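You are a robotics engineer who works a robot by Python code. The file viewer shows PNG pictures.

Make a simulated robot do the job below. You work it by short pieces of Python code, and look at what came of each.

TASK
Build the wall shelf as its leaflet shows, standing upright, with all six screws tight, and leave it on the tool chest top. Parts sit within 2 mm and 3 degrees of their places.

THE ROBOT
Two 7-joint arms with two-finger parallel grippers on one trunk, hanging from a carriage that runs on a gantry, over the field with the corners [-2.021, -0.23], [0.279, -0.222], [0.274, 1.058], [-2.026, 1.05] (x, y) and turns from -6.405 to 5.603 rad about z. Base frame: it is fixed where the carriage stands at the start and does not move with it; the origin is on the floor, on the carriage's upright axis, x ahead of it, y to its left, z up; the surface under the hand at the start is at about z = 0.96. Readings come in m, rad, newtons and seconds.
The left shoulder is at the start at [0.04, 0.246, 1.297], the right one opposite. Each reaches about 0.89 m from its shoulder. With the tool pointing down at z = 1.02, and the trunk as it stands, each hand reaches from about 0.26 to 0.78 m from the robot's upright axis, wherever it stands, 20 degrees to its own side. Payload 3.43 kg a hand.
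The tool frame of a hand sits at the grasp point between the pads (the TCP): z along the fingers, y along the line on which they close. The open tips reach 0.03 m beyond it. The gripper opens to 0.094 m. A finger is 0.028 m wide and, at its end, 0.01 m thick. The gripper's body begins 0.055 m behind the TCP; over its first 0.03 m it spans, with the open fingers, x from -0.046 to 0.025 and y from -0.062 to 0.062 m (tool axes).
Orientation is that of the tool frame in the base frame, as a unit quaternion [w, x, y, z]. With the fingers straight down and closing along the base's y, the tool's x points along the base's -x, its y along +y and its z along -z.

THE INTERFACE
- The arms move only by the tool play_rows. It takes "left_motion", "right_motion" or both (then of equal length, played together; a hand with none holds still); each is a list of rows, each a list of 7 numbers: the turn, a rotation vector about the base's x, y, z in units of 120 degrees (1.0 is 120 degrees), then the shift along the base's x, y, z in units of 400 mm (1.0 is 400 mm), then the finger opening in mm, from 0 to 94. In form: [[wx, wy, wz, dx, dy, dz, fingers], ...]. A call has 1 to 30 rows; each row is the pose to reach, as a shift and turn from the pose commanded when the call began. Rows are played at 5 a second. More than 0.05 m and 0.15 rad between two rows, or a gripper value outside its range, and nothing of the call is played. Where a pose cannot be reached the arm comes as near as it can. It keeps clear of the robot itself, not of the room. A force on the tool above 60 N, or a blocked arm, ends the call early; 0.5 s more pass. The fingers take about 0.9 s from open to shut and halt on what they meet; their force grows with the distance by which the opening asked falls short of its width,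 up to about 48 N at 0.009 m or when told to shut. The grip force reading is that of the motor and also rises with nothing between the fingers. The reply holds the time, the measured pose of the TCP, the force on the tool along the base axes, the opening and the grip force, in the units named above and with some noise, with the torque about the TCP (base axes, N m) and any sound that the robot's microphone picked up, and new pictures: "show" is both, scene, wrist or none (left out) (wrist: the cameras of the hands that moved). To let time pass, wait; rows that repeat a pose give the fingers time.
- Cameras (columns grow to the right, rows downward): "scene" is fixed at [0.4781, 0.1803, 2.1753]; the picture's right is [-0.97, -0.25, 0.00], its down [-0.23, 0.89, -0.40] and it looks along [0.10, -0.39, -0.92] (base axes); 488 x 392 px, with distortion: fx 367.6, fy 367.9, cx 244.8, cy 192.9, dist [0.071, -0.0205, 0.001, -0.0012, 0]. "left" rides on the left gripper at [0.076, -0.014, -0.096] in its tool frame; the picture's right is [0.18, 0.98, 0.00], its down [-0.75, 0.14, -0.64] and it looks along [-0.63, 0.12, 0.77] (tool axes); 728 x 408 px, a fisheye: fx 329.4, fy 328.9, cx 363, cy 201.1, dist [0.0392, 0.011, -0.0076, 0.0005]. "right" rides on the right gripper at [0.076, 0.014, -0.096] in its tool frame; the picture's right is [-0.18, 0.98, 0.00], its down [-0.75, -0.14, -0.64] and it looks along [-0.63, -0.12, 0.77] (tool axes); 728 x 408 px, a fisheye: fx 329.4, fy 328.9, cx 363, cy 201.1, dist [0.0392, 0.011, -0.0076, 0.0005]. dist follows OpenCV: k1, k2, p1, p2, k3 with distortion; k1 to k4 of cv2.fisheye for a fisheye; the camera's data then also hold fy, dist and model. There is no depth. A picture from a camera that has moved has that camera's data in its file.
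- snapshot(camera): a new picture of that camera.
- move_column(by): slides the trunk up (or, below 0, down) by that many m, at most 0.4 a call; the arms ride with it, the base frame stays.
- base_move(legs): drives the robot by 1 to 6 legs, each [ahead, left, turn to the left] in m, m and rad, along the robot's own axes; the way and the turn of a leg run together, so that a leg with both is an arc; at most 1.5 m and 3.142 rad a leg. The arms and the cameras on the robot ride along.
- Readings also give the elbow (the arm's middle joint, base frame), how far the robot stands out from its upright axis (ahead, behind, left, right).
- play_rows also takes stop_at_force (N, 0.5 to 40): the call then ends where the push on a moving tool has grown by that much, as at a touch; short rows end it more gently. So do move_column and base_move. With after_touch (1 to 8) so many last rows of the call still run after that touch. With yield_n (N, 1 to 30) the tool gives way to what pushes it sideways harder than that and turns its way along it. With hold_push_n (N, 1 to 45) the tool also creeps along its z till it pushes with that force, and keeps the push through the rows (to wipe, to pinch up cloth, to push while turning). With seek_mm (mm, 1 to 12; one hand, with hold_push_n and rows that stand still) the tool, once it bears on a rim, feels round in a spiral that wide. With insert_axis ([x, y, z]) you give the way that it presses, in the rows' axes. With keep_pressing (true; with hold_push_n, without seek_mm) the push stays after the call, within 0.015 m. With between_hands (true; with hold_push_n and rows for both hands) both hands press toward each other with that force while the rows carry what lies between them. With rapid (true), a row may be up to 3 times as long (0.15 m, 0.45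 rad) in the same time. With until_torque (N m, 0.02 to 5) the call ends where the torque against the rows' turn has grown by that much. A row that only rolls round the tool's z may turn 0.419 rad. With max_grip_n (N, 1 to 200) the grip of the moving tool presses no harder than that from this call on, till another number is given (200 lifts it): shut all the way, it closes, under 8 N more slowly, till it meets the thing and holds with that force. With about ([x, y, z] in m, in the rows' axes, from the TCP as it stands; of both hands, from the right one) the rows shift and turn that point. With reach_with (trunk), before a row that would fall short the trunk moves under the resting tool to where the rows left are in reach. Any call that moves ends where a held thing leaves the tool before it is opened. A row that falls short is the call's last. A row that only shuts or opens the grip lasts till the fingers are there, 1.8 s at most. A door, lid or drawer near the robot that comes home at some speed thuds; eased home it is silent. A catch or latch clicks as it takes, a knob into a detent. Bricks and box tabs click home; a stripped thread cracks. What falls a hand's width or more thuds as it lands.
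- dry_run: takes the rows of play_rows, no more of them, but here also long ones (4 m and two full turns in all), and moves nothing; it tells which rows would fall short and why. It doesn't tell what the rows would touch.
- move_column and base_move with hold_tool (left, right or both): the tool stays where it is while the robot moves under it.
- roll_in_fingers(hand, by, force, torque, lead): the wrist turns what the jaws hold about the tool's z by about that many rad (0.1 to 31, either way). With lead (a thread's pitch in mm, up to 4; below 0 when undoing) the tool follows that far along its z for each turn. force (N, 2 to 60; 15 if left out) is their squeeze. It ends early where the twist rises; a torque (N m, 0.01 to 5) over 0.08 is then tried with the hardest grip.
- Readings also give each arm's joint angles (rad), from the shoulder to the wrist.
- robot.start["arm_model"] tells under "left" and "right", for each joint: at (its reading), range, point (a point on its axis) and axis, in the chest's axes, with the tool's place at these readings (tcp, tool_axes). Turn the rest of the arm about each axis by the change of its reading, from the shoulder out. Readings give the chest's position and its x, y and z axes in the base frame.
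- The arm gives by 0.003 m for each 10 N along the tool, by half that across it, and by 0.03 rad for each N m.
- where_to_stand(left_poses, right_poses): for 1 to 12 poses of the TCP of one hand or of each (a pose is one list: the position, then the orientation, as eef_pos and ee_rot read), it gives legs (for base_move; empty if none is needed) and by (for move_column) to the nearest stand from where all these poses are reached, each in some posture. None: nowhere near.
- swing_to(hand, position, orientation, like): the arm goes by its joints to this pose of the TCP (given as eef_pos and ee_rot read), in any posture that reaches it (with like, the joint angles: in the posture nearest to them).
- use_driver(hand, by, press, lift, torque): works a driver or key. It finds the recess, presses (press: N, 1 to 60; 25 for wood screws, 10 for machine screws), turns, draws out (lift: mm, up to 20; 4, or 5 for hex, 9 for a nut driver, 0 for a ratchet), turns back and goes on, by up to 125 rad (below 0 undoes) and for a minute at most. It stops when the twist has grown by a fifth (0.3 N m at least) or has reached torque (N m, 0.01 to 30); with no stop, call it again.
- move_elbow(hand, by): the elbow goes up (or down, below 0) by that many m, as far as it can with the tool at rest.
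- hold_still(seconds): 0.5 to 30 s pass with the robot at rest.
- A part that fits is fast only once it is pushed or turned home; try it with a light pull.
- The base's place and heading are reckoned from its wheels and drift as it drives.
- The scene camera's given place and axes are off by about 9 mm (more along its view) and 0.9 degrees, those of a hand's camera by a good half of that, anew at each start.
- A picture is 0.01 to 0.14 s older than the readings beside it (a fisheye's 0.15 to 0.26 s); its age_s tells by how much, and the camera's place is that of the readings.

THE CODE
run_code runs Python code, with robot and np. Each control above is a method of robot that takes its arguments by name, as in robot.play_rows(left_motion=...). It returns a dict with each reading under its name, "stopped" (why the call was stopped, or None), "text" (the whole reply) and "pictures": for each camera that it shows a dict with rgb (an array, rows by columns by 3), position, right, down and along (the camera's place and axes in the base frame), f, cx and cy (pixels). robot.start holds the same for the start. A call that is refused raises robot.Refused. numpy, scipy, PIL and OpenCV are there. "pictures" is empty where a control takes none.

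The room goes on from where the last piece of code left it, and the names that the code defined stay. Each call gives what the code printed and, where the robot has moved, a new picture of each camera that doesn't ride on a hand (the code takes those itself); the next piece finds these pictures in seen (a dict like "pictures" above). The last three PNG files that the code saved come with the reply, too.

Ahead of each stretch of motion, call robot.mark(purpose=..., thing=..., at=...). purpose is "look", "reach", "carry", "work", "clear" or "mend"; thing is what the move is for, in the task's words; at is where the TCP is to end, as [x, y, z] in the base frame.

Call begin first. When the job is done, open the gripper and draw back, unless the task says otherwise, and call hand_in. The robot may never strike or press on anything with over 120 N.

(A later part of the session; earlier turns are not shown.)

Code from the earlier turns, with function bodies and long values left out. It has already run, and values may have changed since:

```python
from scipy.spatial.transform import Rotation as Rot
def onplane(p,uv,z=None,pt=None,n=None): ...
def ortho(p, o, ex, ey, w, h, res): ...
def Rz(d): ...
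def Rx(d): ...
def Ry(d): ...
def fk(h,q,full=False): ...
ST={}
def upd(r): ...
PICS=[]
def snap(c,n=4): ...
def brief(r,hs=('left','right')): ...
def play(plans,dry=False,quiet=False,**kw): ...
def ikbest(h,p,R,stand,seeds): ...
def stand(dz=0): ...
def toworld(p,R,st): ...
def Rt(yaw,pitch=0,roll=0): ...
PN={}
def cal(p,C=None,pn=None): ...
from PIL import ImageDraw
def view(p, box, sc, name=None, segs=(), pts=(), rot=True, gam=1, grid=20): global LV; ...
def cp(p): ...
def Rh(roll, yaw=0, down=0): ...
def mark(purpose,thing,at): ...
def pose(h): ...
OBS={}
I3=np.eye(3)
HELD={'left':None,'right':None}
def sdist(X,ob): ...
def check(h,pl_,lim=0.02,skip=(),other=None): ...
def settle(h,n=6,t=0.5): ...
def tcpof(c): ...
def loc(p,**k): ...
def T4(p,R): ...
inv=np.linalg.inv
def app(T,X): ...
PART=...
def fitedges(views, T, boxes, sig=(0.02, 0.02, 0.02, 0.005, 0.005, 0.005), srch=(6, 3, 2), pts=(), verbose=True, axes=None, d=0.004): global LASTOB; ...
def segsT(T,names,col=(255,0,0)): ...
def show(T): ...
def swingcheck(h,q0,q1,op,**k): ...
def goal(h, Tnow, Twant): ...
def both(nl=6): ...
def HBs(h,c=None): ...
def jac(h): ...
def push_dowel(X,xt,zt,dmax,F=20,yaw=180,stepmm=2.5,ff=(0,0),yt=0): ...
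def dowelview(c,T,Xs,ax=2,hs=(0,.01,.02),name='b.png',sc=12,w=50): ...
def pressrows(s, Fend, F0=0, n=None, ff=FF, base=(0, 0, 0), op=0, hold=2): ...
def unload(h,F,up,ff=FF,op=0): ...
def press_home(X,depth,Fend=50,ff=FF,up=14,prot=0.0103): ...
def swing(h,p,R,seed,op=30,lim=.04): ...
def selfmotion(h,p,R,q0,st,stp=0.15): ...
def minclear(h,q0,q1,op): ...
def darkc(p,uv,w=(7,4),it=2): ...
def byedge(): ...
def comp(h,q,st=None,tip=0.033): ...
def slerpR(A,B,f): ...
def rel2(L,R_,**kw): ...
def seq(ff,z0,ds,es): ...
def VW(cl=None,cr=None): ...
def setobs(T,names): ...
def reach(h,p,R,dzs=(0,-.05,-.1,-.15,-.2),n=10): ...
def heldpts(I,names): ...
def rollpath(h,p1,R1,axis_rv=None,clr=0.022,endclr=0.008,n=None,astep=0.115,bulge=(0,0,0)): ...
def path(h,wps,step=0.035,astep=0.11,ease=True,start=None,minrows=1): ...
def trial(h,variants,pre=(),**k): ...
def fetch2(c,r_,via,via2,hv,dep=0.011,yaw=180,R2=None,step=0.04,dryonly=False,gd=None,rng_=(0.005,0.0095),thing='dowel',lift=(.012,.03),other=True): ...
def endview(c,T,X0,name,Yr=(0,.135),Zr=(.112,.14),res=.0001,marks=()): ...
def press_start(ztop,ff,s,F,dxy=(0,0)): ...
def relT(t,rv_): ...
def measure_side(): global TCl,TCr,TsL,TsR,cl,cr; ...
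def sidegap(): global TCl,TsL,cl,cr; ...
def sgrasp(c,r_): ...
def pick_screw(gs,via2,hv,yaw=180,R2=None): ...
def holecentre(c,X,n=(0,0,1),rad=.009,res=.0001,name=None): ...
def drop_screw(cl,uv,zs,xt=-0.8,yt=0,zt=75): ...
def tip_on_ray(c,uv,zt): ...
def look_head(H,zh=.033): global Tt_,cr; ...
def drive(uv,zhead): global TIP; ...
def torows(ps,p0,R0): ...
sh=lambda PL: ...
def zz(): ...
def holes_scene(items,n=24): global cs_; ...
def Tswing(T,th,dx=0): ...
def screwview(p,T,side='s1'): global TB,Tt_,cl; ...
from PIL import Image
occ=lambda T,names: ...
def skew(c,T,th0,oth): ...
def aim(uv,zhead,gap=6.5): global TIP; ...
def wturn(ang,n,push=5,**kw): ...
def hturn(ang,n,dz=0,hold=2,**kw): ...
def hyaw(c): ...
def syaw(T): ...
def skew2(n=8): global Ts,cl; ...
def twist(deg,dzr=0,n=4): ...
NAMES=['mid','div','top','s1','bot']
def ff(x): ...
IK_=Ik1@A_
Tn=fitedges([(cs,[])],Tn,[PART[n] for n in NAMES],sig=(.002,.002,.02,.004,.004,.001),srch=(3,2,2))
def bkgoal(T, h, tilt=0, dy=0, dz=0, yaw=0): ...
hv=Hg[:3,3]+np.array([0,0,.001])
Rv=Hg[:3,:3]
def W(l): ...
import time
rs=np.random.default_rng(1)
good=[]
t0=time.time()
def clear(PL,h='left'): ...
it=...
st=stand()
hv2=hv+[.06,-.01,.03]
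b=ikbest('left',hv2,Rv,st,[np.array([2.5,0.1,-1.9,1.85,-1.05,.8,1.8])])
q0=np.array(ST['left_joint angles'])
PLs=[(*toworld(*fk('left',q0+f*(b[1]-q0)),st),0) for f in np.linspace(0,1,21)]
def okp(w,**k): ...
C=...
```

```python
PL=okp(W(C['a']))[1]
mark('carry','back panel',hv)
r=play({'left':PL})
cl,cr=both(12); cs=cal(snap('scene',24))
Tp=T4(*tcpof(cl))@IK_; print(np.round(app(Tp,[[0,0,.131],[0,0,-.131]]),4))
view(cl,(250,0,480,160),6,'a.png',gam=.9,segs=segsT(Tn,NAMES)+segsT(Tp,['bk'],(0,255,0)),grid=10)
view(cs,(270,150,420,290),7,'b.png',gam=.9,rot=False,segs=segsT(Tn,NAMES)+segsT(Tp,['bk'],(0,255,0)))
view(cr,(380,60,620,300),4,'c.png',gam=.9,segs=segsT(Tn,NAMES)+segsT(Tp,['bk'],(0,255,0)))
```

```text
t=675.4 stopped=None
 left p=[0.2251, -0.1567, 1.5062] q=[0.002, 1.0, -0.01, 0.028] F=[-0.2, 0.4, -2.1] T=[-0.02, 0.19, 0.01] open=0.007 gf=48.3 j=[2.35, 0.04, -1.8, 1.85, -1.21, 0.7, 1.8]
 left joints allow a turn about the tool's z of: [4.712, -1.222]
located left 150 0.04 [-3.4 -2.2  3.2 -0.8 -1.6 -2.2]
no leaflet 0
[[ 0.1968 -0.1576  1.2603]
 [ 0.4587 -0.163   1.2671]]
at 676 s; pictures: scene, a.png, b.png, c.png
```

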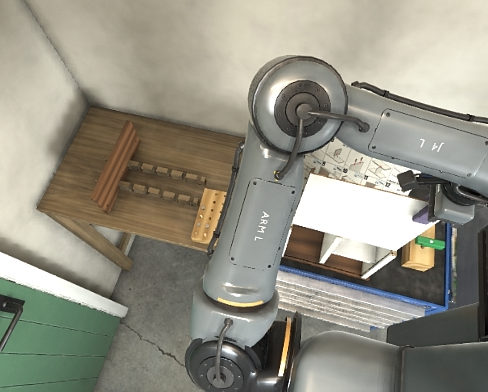

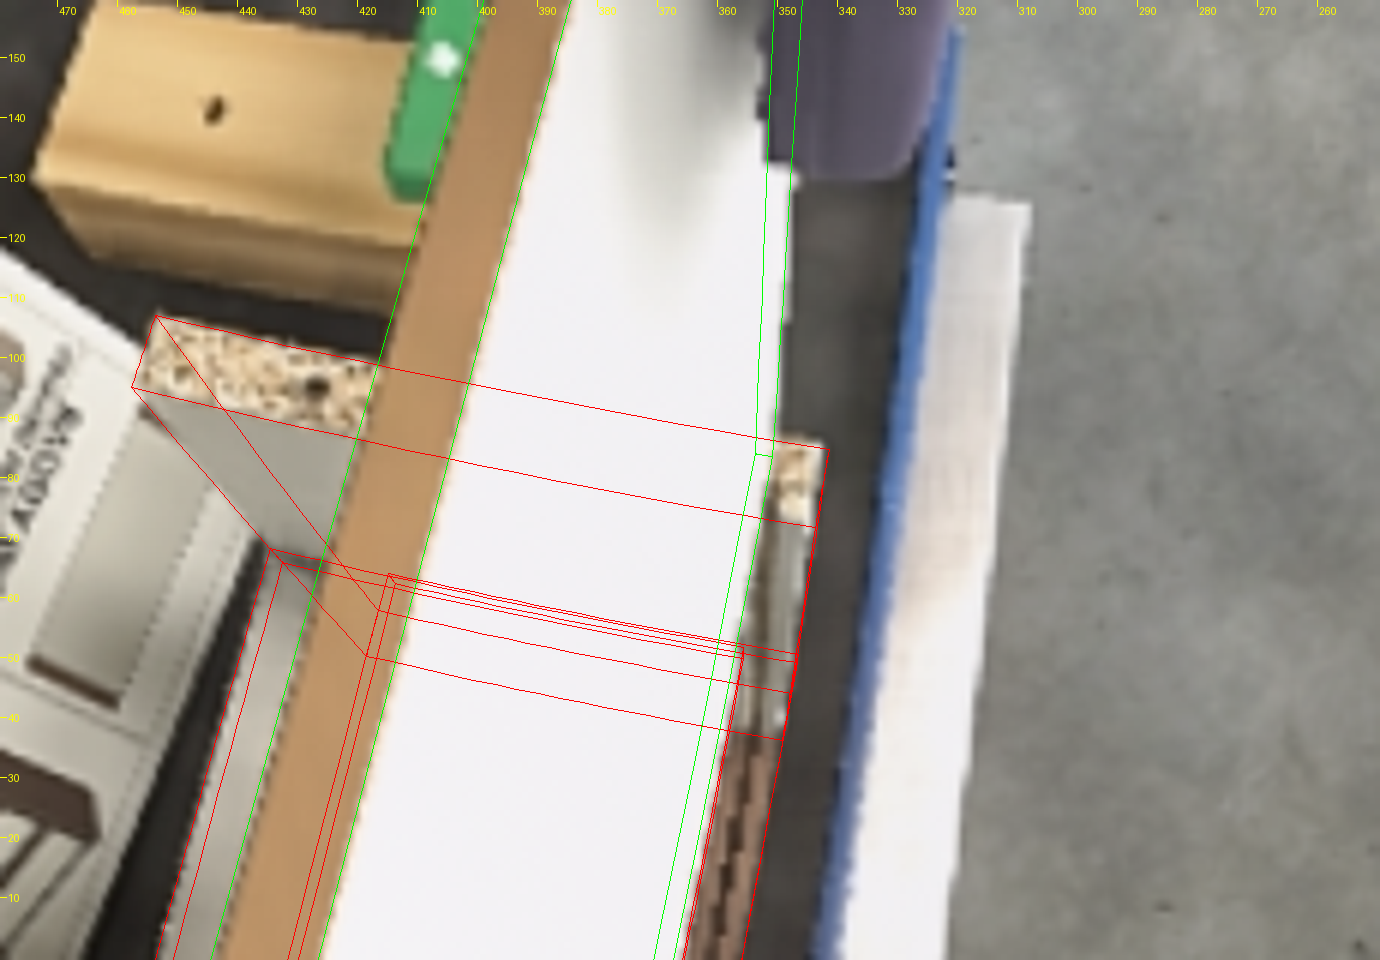

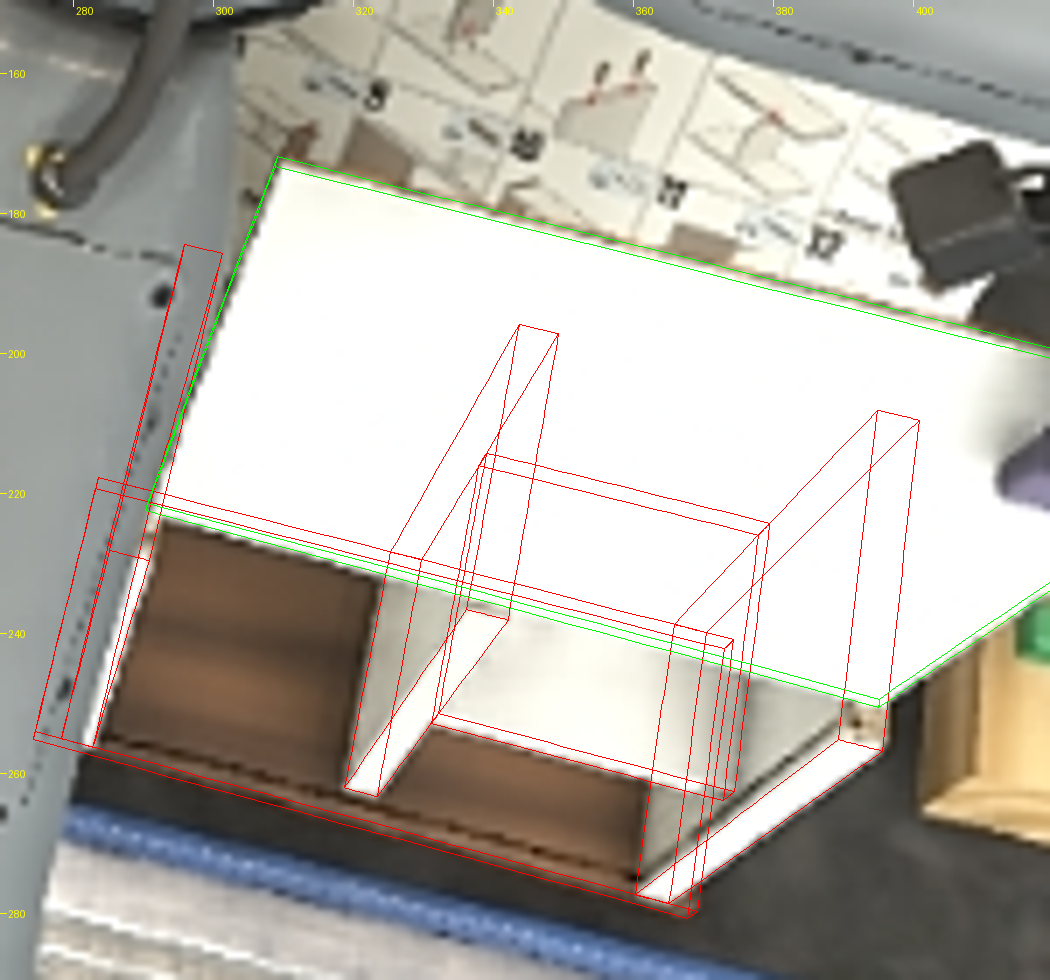

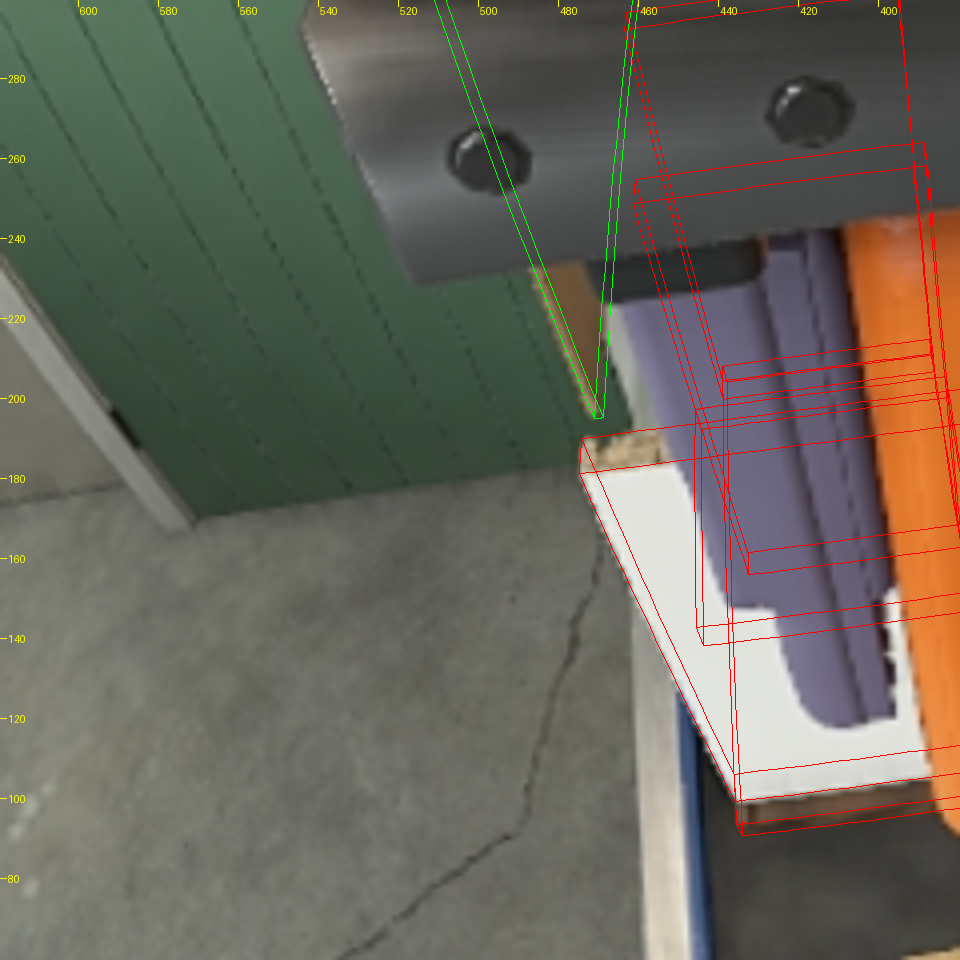

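```python
def groove(T,col=(0,255,255)):
    S=[]
    for z0,z1 in ((.1185,.124),(-.1305,-.136)):
        P=[[.134,.121,z0],[.134,.121,z1],[.134,.125,z1],[.134,.125,z0]]
        S+=[(app(T,P[i])[0],app(T,P[i+1])[0],col) for i in range(3)]
    return S
ocK=lambda T:[(T,*PART['bk'])]
Tl=fitedges([(cl,ocK(Tp))],Tn,[PART[n] for n in NAMES],sig=(.002,.002,.005,.003,.003,.001),srch=(3,2,2)); byedge(); show(Tl)
Tr=fitedges([(cr,ocK(Tp))],Tn,[PART[n] for n in NAMES],sig=(.002,.002,.005,.003,.003,.002),srch=(3,2,2)); byedge(); show(Tr)
a=view(cl,(335,55,365,100),20,None,gam=1.3,segs=segsT(Tl,['top'])+groove(Tl)+segsT(Tp,['bk'],(0,255,0)),grid=5)
b=view(cl,(335,55,365,100),20,None,gam=1.3,grid=5)
Wd=Image.new('RGB',(1200,900)); Wd.paste(a,(0,0)); Wd.paste(b,(600,0)); Wd.save('a.png')
a=view(cr,(455,172,485,217),20,None,gam=.9,segs=segsT(Tr,['top'])+groove(Tr)+segsT(Tp,['bk'],(0,255,0)),grid=5)
b=view(cr,(455,172,485,217),20,None,gam=.9,grid=5)
Wd=Image.new('RGB',(1200,900)); Wd.paste(a,(0,0)); Wd.paste(b,(600,0)); Wd.save('b.png')
for p in PICS[70:100]:
    st=p['st']
    if p['cam']=='left': print(p['id'],st['time_s'],st['left_eef_pos'],st['left_opening'])
```

```text
delta (mrad,mm) [-1.1 -0.2  7.9 -1.6  0.  -3.1] sd [0.74 1.42 1.89 0.2  0.22 0.54] [(220, 0.18)]
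   left {19: (3, 0.1), 21: (17, 0.03), 22: (24, -0.08), 23: (18, -0.28), 24: (30, 0.09), 26: (19, -0.24), 27: (26, 0.23), 28: (4, 0.04), 29: (13, 0.26), 31: (13, -0.01), 33: (3, -0.37), 34: (3, -0.39), 35: (3, 0.12), 45: (22, 0.09), 47: (22, 0.07)}
[ 0.3184 -0.2798  1.1061] rotvec deg [ -0.61 -89.86  -0.51]
delta (mrad,mm) [-0.3  0.3  1.2 -0.5 -0.1 -0.1] sd [1.18 1.57 3.65 0.68 0.48 1.31] [(148, 0.13)]
   right {1: (5, 0.55), 27: (66, -0.05), 29: (2, 0.12), 30: (25, 0.03), 31: (4, 0.02), 35: (3, -0.24), 39: (3, -0.54), 42: (12, -0.21), 43: (25, -0.02), 47: (3, -0.14)}
[ 0.319  -0.2799  1.109 ] rotvec deg [ -0.88 -89.83  -0.85]
70 228.7 [0.6767, -0.2855, 1.094] 0.0309
71 232.1 [0.6783, -0.2767, 1.0517] 0.0175
72 234.7 [0.6788, -0.278, 1.0349] 0.0175
73 236.8 [0.6818, -0.2749, 1.0438] 0.0062
74 241.9 [0.424, -0.1899, 1.2583] 0.0062
76 244.6 [0.4239, -0.1905, 1.2465] 0.0062
77 247.1 [0.4238, -0.1895, 1.243] 0.0062
79 257.0 [0.2609, -0.1924, 1.283] 0.0063
80 260.4 [0.2588, -0.1895, 1.2645] 0.0063
81 268.1 [0.2631, -0.1883, 1.2959] 0.0
82 270.0 [0.3946, -0.1912, 1.293] 0.0
83 279.4 [0.9618, -0.2305, 1.1599] 0.0396
85 282.0 [0.9623, -0.2466, 1.0826] 0.0194
86 291.3 [0.3172, -0.1623, 1.253] 0.0194
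90 292.6 [0.3235, -0.1614, 1.2474] 0.0194
92 295.6 [0.3227, -0.1618, 1.2397] 0.0194
94 298.2 [0.3237, -0.1614, 1.2366] 0.0194
96 305.5 [0.6889, -0.3018, 1.0708] 0.0205
98 311.8 [0.2594, -0.2436, 1.3282] 0.0087
99 314.7 [0.2596, -0.2423, 1.2992] 0.0087
at 676 s; pictures: a.png, b.png
```

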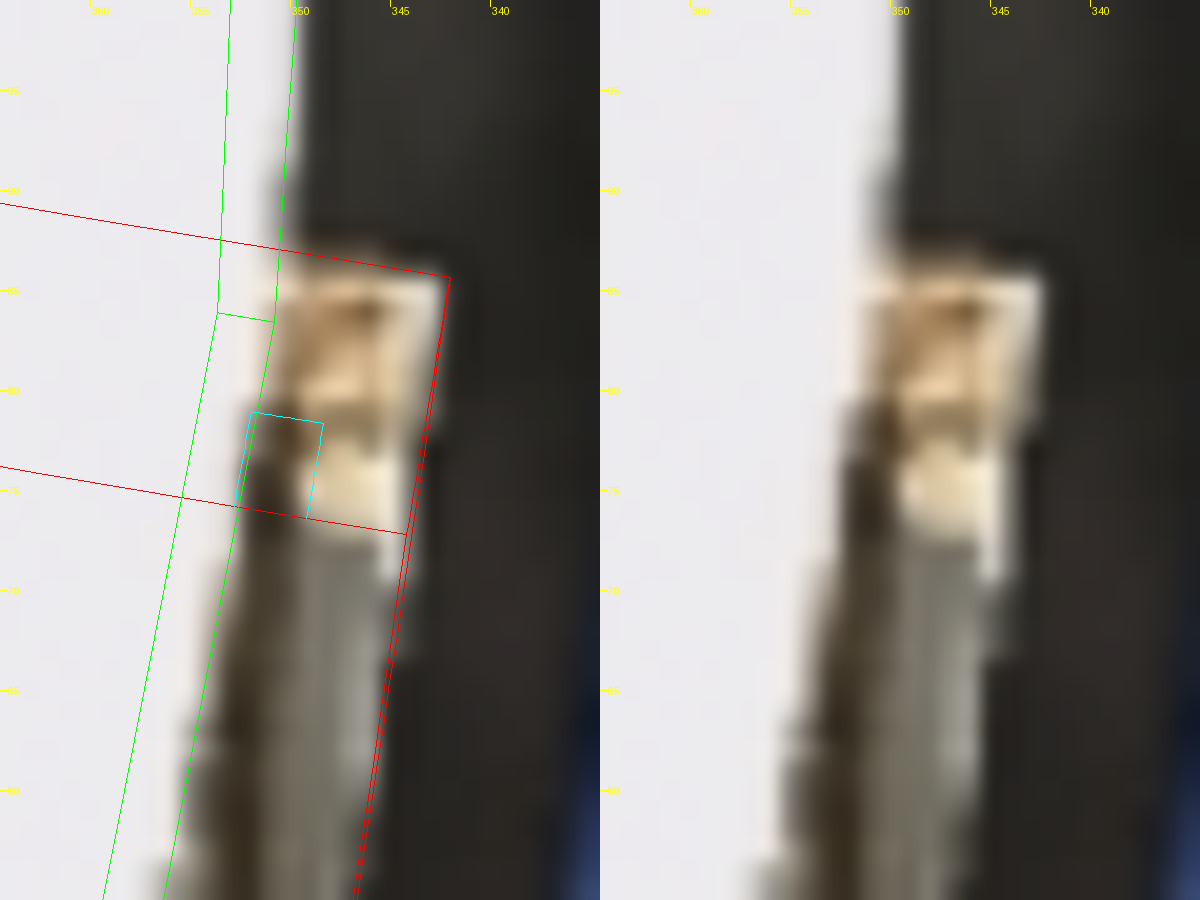

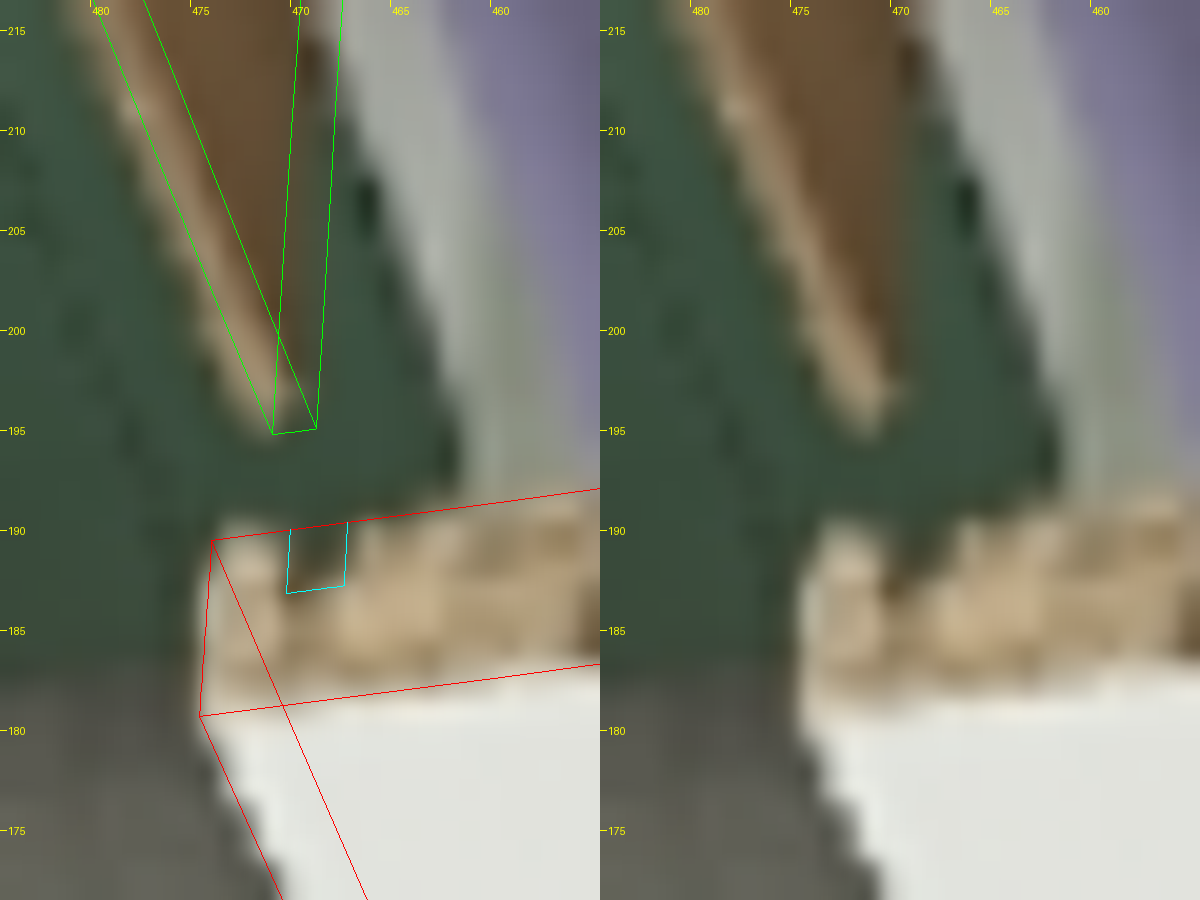

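```python
ims=[]
for i in (79,80,81,82):
    ims.append(Image.fromarray(PICS[i]['rgb']).rotate(180).crop((100,80,628,408)).resize((792,492),Image.BICUBIC))
Wd=Image.new('RGB',(1584,984)); [Wd.paste(m,(792*(k%2),492*(k//2))) for k,m in enumerate(ims)]; Wd.save('a.png')
```

```text
at 676 s; pictures: a.png
```

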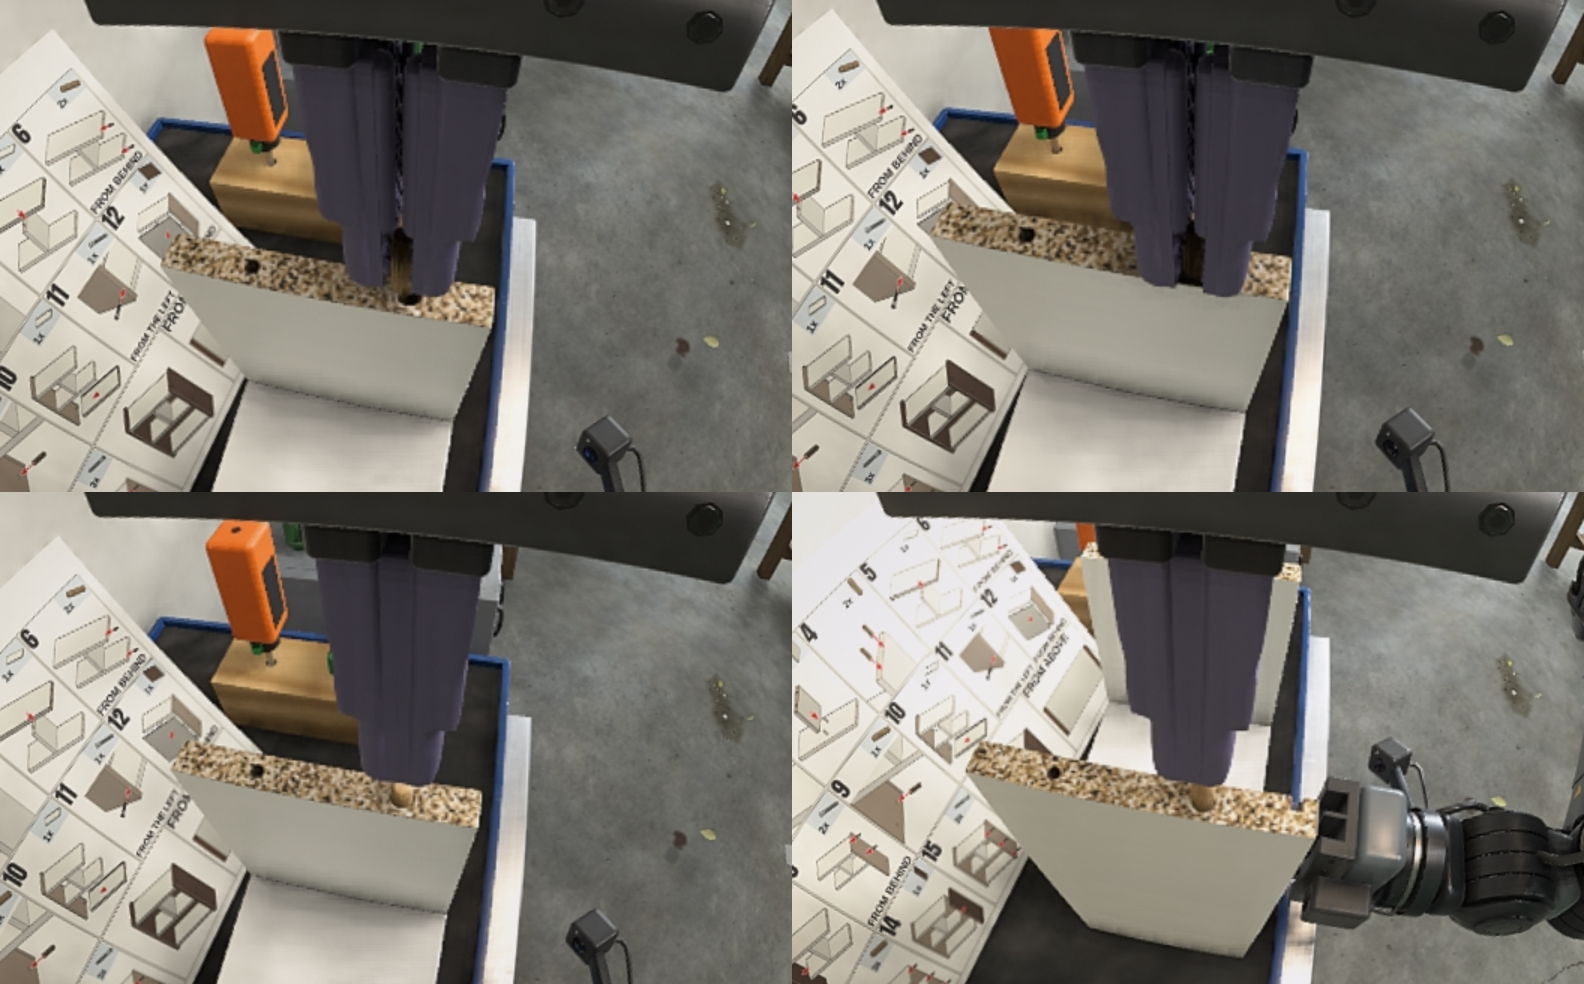

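```python
c82=cal(PICS[82],pn=PN[82]) if 82 in PN else cal(PICS[82])
im=ortho(c82,[0.375,-0.175,1.2255],[0,1,0],[1,0,0],.04,.04,.00005)
I=Image.fromarray(im); d=ImageDraw.Draw(I)
for k in range(0,41,5): d.line([k*20,0,k*20,10],fill=(255,0,0)); d.text((k*20+2,10),str(k),fill=(255,0,0)); d.line([0,k*20,10,k*20],fill=(255,0,0)); d.text((12,k*20),str(k),fill=(255,0,0))
I.save('a.png')
# corner from both cameras, each in the shelf frame of its own fit
def ray_in(c,T,uv):
    o=app(inv(T),np.array(c['position']))[0]; X=app(inv(T),onplane(c,np.array([uv],float),z=1.2))[0]; return o,(X-o)/np.linalg.norm(X-o)
for uv in ((471.2,195.0),(471.0,194.6)):
    o,dv=ray_in(cr,Tr,uv)
    for hh in (.012,.016,.020,.024): t=(.134+hh-o[0])/dv[0]; print(uv,hh,np.round((o+t*dv)*1000,1))
print('model',np.round(app(inv(Tl)@Tp,[[0,0,.131],[0,0,-.131],[.275,0,.131],[.275,0,-.131]])*1000,1))
Tp2=fitedges([(cl,[])],Tp,[PART['bk']],sig=(.005,.002,.005,.002,.002,.002),srch=(3,2,2)); byedge()
print('refit',np.round(app(inv(Tl)@Tp2,[[0,0,.131],[0,0,-.131],[.275,0,.131],[.275,0,-.131]])*1000,1))
```

```text
(471.2, 195.0) 0.012 [146.  123.4 120. ]
(471.2, 195.0) 0.016 [150.  122.1 123.6]
(471.2, 195.0) 0.02 [154.  120.8 127.2]
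(471.2, 195.0) 0.024 [158.  119.6 130.8]
(471.0, 194.6) 0.012 [146.  123.1 120.8]
(471.0, 194.6) 0.016 [150.  121.8 124.3]
(471.0, 194.6) 0.02 [154.  120.5 127.9]
(471.0, 194.6) 0.024 [158.  119.3 131.5]
model [[ 154.1  120.5  123.5]
 [ 161.4  118.3 -138.4]
 [ 429.   120.2  131.2]
 [ 436.3  118.  -130.7]]
delta (mrad,mm) [ 3.7 -0.4  5.  -0.2  0.7 -0.5] sd [0.99 2.02 2.79 1.55 0.25 1.03] [(58, 0.31)]
   left {3: (24, 0.02), 9: (21, -0.18), 10: (7, 0.05), 11: (6, 0.06)}
refit [[ 153.6  121.1  123.6]
 [ 161.   120.2 -138.3]
 [ 428.4  119.7  131.4]
 [ 435.9  118.8 -130.5]]
at 676 s; pictures: a.png
```

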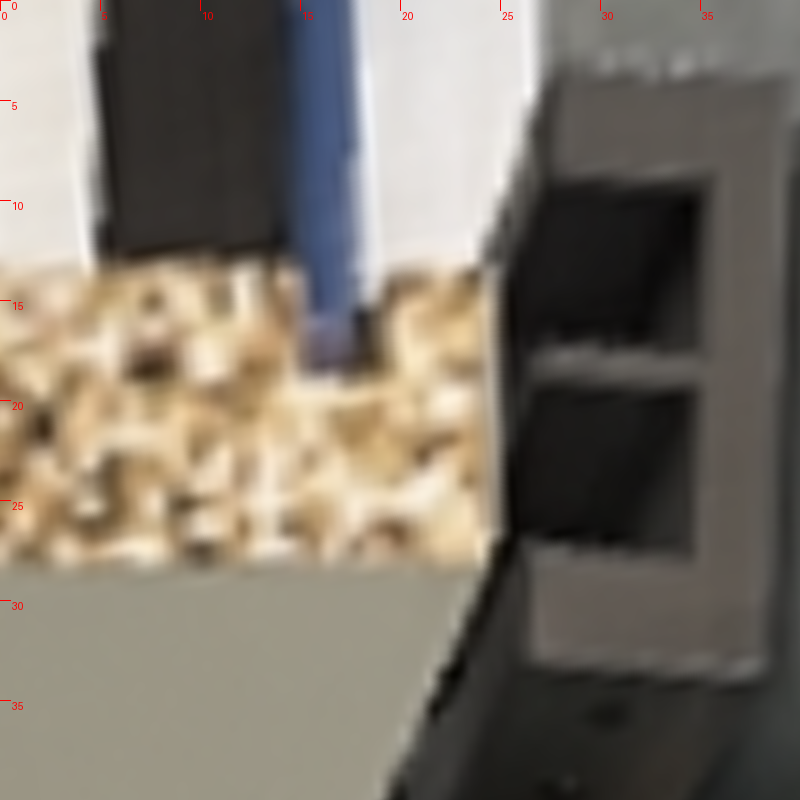

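```python
def recam(c,Tfrom,Tto):
    D=Tto@inv(Tfrom); c=dict(c); c['position']=app(D,np.array(c['position']))[0]
    for k in ('right','down','along'): c[k]=D[:3,:3]@np.array(c[k])
    return c
TnS=Tn.copy()
PART['bk']=((0,-.0015,-.1295),(.278,.0015,.1295))
CK=[[0,0,.1295],[0,0,-.1295],[.278,0,.1295],[.278,0,-.1295]]
def fitback(Tp0,use=('l','r','s')):
    V=[]
    if 'l' in use: V.append((cl,[]))
    if 'r' in use: V.append((recam(cr,Tr,Tl),occ(Tl,NAMES)))
    if 's' in use: V.append((recam(cs,TnS,Tl),HBs('left')+occ(Tl,NAMES)))
    T=fitedges(V,Tp0,[PART['bk']],sig=(.01,.01,.01,.003,.003,.003),srch=(3,2,2)); byedge()
    print(use,np.round(app(inv(Tl)@T,CK)*1000,1).tolist()); return T
Tp0=Tp@T4([-.003,0,.0015],I3)
for use in ('lrs','lr','ls'): Tq=fitback(Tp0,use)
Tq=fitback(Tp0,'lrs')
view(recam(cs,TnS,Tl),(270,150,420,290),7,'b.png',gam=1.5,rot=False,segs=segsT(Tl,['top','bot'])+segsT(Tq,['bk'],(0,255,0)))
view(recam(cr,Tr,Tl),(455,172,495,237),14,'a.png',gam=.9,segs=segsT(Tl,['top'])+groove(Tl)+segsT(Tq,['bk'],(0,255,0)),grid=5)
```

```text
delta (mrad,mm) [ 3.1  4.1  6.5 -1.4  0.7 -0.6] sd [0.42 1.27 1.63 0.1  0.2  0.62] [(58, 0.31), (9, 0.17), (273, 0.12)]
   left {3: (24, -0.12), 9: (21, -0.2), 10: (7, -0.13), 11: (6, 0.22)}
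   right {1: (4, -0.08), 3: (4, 0.19), 8: (1, -1.19)}
   scene {0: (54, -0.07), 2: (53, 0.11), 3: (38, 0.06), 9: (64, 0.16), 10: (32, -1.38), 11: (32, -0.0)}
lrs [[151.0, 120.8, 125.3], [157.2, 120.3, -133.6], [429.0, 119.6, 132.0], [435.1, 119.1, -126.9]]
delta (mrad,mm) [ 3.1 -4.8  6.5 -2.1  0.8  0.2] sd [0.91 9.89 2.87 1.7  0.27 1.08] [(59, 0.27), (9, 0.19)]
   left {3: (24, 0.02), 9: (21, -0.08), 10: (7, -0.06), 11: (7, 0.11)}
   right {1: (4, -0.09), 3: (4, 0.22), 8: (1, -1.14)}
lr [[150.7, 120.9, 124.9], [159.2, 120.5, -134.0], [428.6, 119.7, 134.0], [437.1, 119.2, -124.9]]
delta (mrad,mm) [ 3.   4.   6.4 -1.4  0.7 -0.7] sd [0.42 1.29 1.64 0.11 0.2  0.62] [(58, 0.32), (273, 0.12)]
   left {3: (24, -0.13), 9: (21, -0.22), 10: (7, -0.08), 11: (6, 0.2)}
   scene {0: (54, -0.07), 2: (53, 0.11), 3: (38, 0.06), 9: (64, 0.16), 10: (32, -1.38), 11: (32, 0.01)}
ls [[150.9, 120.8, 125.3], [157.1, 120.3, -133.6], [428.8, 119.6, 132.0], [435.0, 119.1, -126.9]]
delta (mrad,mm) [ 3.1  4.1  6.5 -1.4  0.7 -0.6] sd [0.42 1.27 1.63 0.1  0.2  0.62] [(58, 0.31), (9, 0.17), (273, 0.12)]
   left {3: (24, -0.12), 9: (21, -0.2), 10: (7, -0.13), 11: (6, 0.22)}
   right {1: (4, -0.08), 3: (4, 0.19), 8: (1, -1.19)}
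   scene {0: (54, -0.07), 2: (53, 0.11), 3: (38, 0.06), 9: (64, 0.16), 10: (32, -1.38), 11: (32, -0.0)}
lrs [[151.0, 120.8, 125.3], [157.2, 120.3, -133.6], [429.0, 119.6, 132.0], [435.1, 119.1, -126.9]]
at 676 s; pictures: b.png, a.png
```

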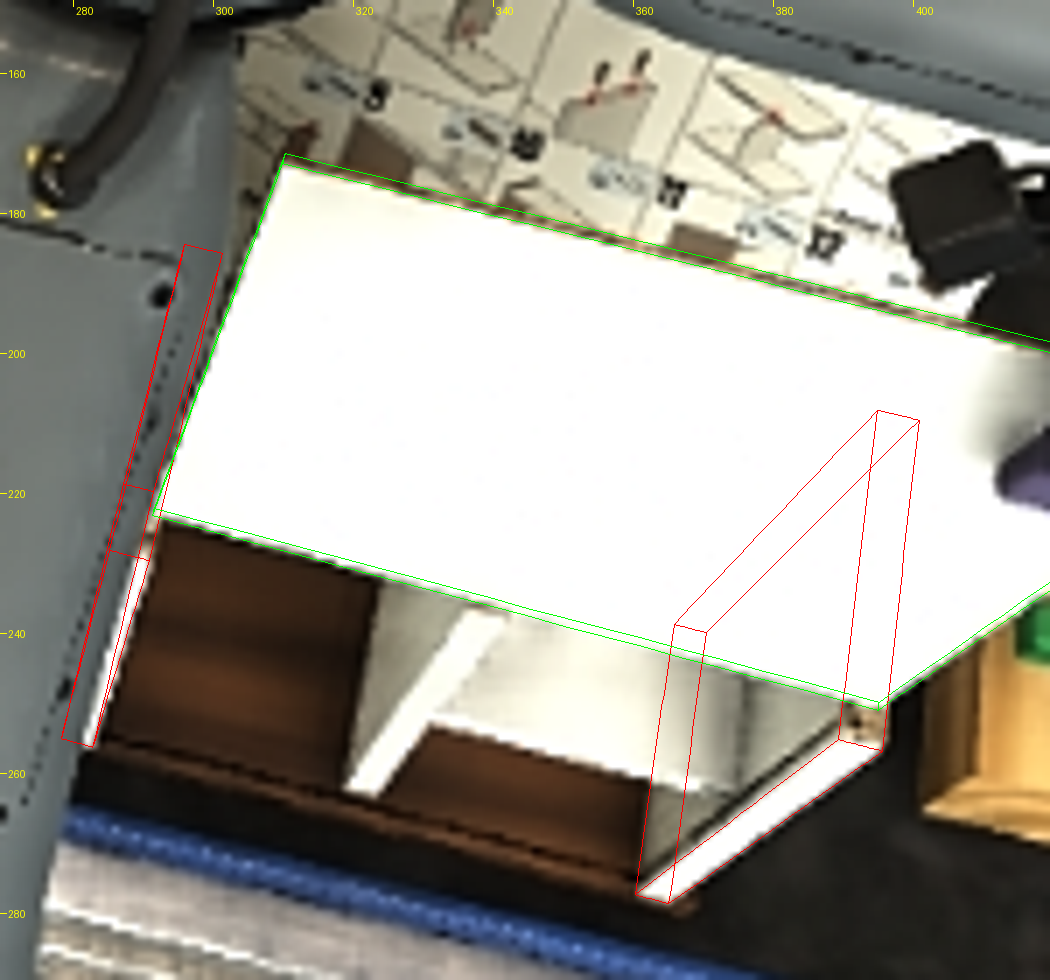

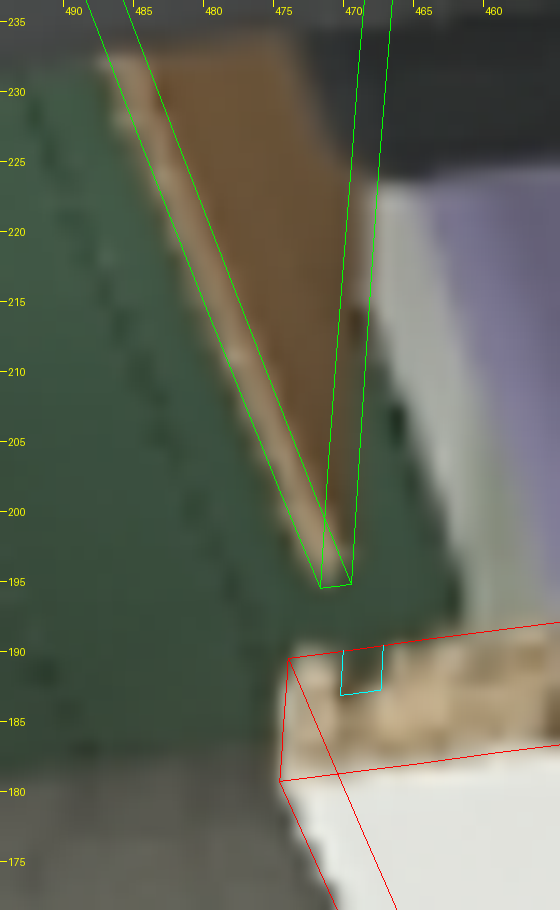

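```python
def bkT(T,A,tilt,yaw=0,lean=0):
    c=np.array([0,0,.1295]); R=Rx(yaw)@Rz(lean)@Ry(-tilt)
    return T@T4(np.array(A)/1000-R@c,R)
def bkmove(Tfrom,Tto,n=3,hold=1,**kw):
    D=Tto@inv(Tfrom); H=T4(*tcpof(cl)); H2=D@H; p0,R0=pose('left'); dp=H2[:3,3]-H[:3,3]; rv_=Rot.from_matrix(D[:3,:3]).as_rotvec()
    fs=list(np.sin(np.linspace(0,np.pi/2,n+1)[1:]))+[1]*hold
    r=upd(robot.play_rows(left_motion=[[*(f*rv_/(2*np.pi/3)),*(f*dp/.4),0] for f in fs],**kw)); brief(r,['left']); return r
print(np.round(app(inv(Tl)@bkT(Tl,[139,122.5,122.5],1.6),CK)*1000,1))
Tq=Tq@T4([0,.0002,-.0005],I3)
Tdes=bkT(Tl,[139,122.5,122.5],1.6); IKq=inv(T4(*tcpof(cl)))@Tq
r=bkmove(Tq,Tdes)
def look3(n=12):
    global cl,cr,cs,Tl,Tr,Tq
    cl=loc(settle('left',n)); cr=cal(snap('right',n)); cs=cal(snap('scene',20)); Tq=T4(*tcpof(cl))@IKq
    Tl=fitedges([(cl,ocK(Tq))],Tl,[PART[n] for n in NAMES],sig=(.001,.001,.002,.002,.002,.0005),srch=(2,2),verbose=False)
    Tr=fitedges([(cr,ocK(Tq))],Tr,[PART[n] for n in NAMES],sig=(.001,.001,.002,.002,.002,.001),srch=(2,2),verbose=False)
    print('kin',np.round(app(inv(Tl)@Tq,CK)*1000,1).tolist())
    a=view(cl,(335,55,365,100),20,None,gam=1.3,segs=segsT(Tl,['top'])+groove(Tl)+segsT(Tq,['bk'],(0,255,0)),grid=5)
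    b=view(cl,(335,55,365,100),20,None,gam=1.3,grid=5)
    Wd=Image.new('RGB',(1200,900)); Wd.paste(a,(0,0)); Wd.paste(b,(600,0)); Wd.save('a.png')
    c_=recam(cr,Tr,Tl)
    a=view(c_,(455,172,485,217),20,None,gam=.9,segs=segsT(Tl,['top'])+groove(Tl)+segsT(Tq,['bk'],(0,255,0)),grid=5)
    b=view(c_,(455,172,485,217),20,None,gam=.9,grid=5)
    Wd=Image.new('RGB',(1200,900)); Wd.paste(a,(0,0)); Wd.paste(b,(600,0)); Wd.save('b.png')
def groove(T,col=(0,255,255)):
    S=[]
    for z0,z1 in ((.1185,.1245),(-.1305,-.1365)):
        P=[[.134,.1205,z0],[.134,.1205,z1],[.134,.1246,z1],[.134,.1246,z0]]
        S+=[(app(T,P[i])[0],app(T,P[i+1])[0],col) for i in range(3)]
    return S
look3(); Tq2=fitback(Tq)
```

```text
[[ 139.   122.5  122.5]
 [ 146.2  122.5 -136.4]
 [ 416.9  122.5  130.3]
 [ 424.1  122.5 -128.6]]
t=676.7 stopped=None
 left p=[0.2274, -0.1531, 1.4939] q=[0.004, 0.999, -0.01, 0.03] F=[-0.3, -0.5, -1.7] T=[0.0, 0.15, 0.0] open=0.007 gf=47.5 j=[2.33, 0.03, -1.8, 1.87, -1.2, 0.67, 1.82]
 left joints allow a turn about the tool's z of: [4.712, -1.222]
located left 155 0.05 [-1.4 -0.8  3.2 -0.1 -1.2 -1.8]
kin [[139.5, 122.2, 121.4], [147.0, 121.5, -137.5], [417.4, 122.4, 129.5], [424.9, 121.7, -129.4]]
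delta (mrad,mm) [ 0.1  0.2 -0.6 -1.  -0.4 -1.2] sd [0.43 1.35 1.62 0.11 0.2  0.66] [(58, 0.25), (13, 0.15), (263, 0.13)]
   left {3: (24, -0.18), 9: (21, -0.11), 10: (7, -0.45), 11: (6, 0.2)}
   right {1: (6, 0.0), 3: (6, 0.18), 8: (1, -1.82)}
   scene {0: (50, -0.09), 2: (49, 0.08), 3: (37, 0.04), 9: (63, 0.17), 10: (32, -1.39), 11: (32, -0.0)}
('l', 'r', 's') [[138.4, 121.8, 122.4], [145.8, 121.0, -136.5], [416.2, 122.0, 130.4], [423.7, 121.2, -128.5]]
at 677 s; pictures: scene, a.png, b.png
```

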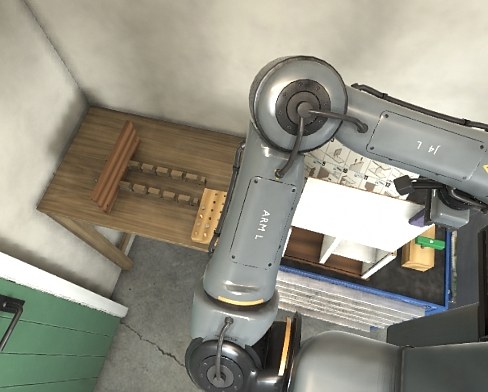

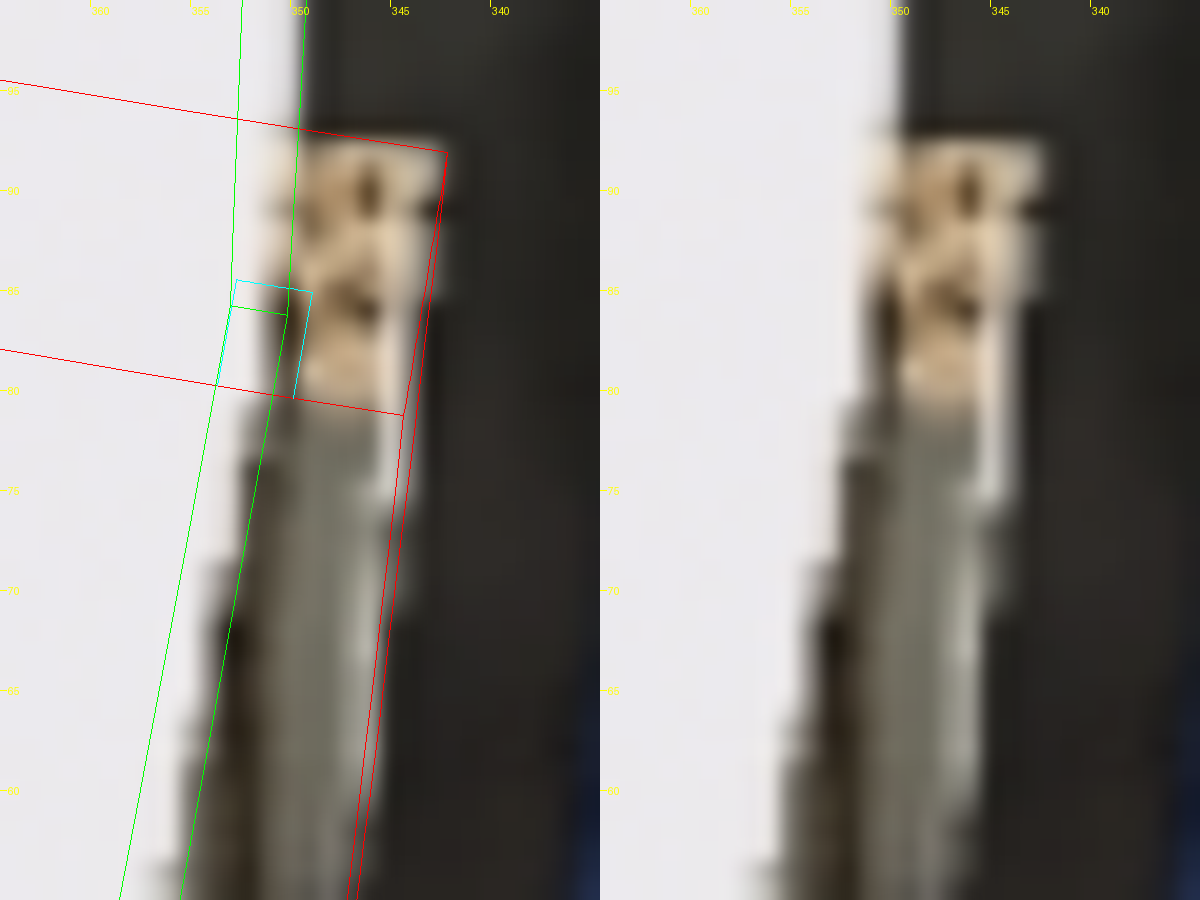

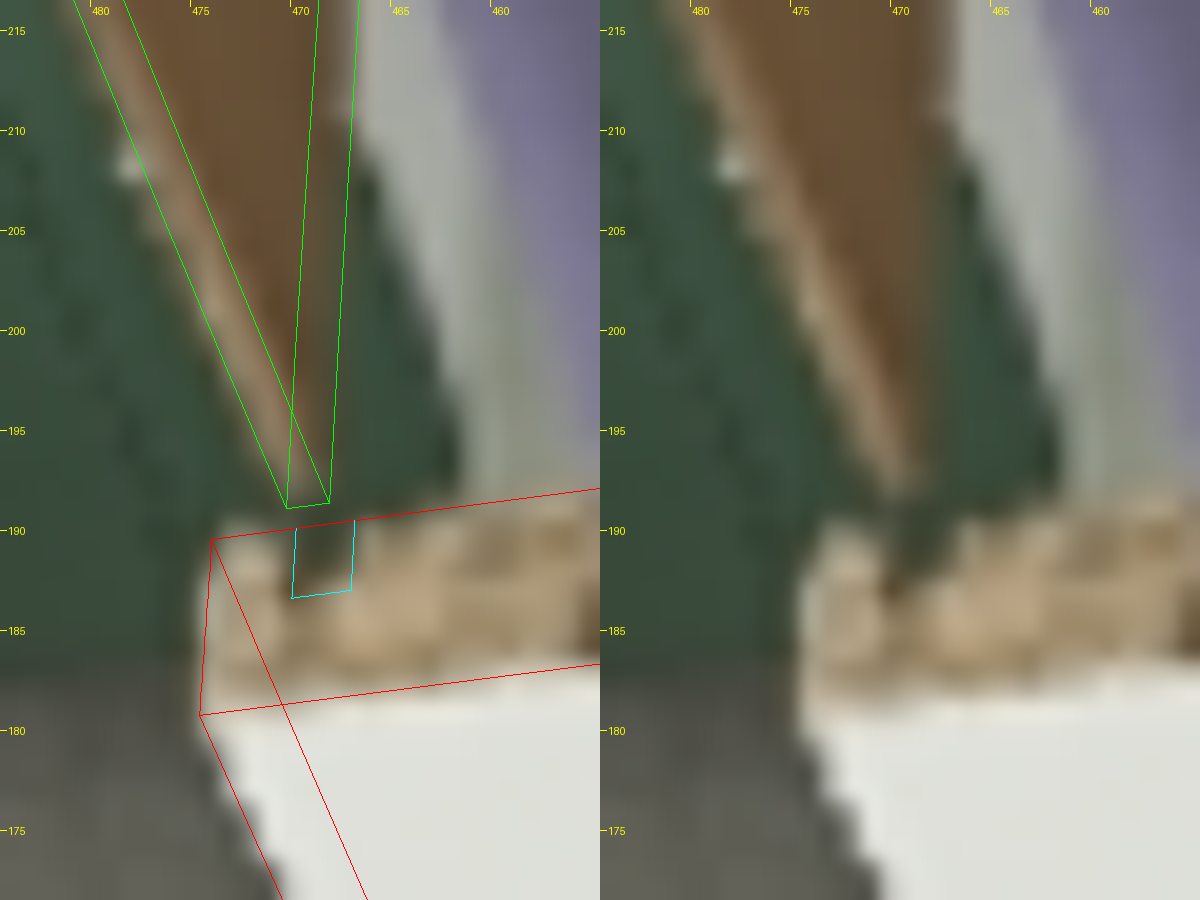

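```python
Tfrom=bkT(Tl,[139,121.9,121.9],1.65,yaw=-0.16); print(np.round(app(inv(Tl)@Tfrom,CK)*1000,1).tolist())
IKq=inv(T4(*tcpof(cl)))@Tfrom
def bkrows(Tfrom,Tl_,hold=1,**kw):
    H=T4(*tcpof(cl)); rows=[]
    for Tto in Tl_:
        D=Tto@inv(Tfrom); dp=(D@H)[:3,3]-H[:3,3]; rv_=Rot.from_matrix(D[:3,:3]).as_rotvec(); rows.append([*(rv_/(2*np.pi/3)),*(dp/.4),0])
    r=upd(robot.play_rows(left_motion=rows+[rows[-1]]*hold,**kw)); brief(r,['left']); return r
mark('work','back panel',pose('left')[0]+[0,0,-.28])
r=bkrows(Tfrom,[bkT(Tl,[x,122.5,122.6],1.65) for x in (138,136.5,135,133.5,132,130.5,129.5)],stop_at_force=2.5)
look3()
```

```text
[[139.0, 121.9, 121.9], [146.5, 121.2, -137.0], [416.9, 121.9, 129.9], [424.3, 121.2, -129.0]]
t=679.0 stopped=None
 left p=[0.2247, -0.1523, 1.4855] q=[0.004, 0.999, -0.01, 0.03] F=[-0.3, 0.0, -1.9] T=[0.02, 0.14, 0.02] open=0.007 gf=47.4 j=[2.31, 0.03, -1.81, 1.88, -1.2, 0.65, 1.83]
 left joints allow a turn about the tool's z of: [4.538, -1.222]
located left 154 0.05 [-1.5 -0.2  5.5 -0.6 -1.4 -1.7]
kin [[129.8, 122.4, 123.4], [137.1, 121.6, -135.5], [407.6, 122.4, 131.2], [415.0, 121.6, -127.7]]
at 680 s; pictures: scene, a.png, b.png
```

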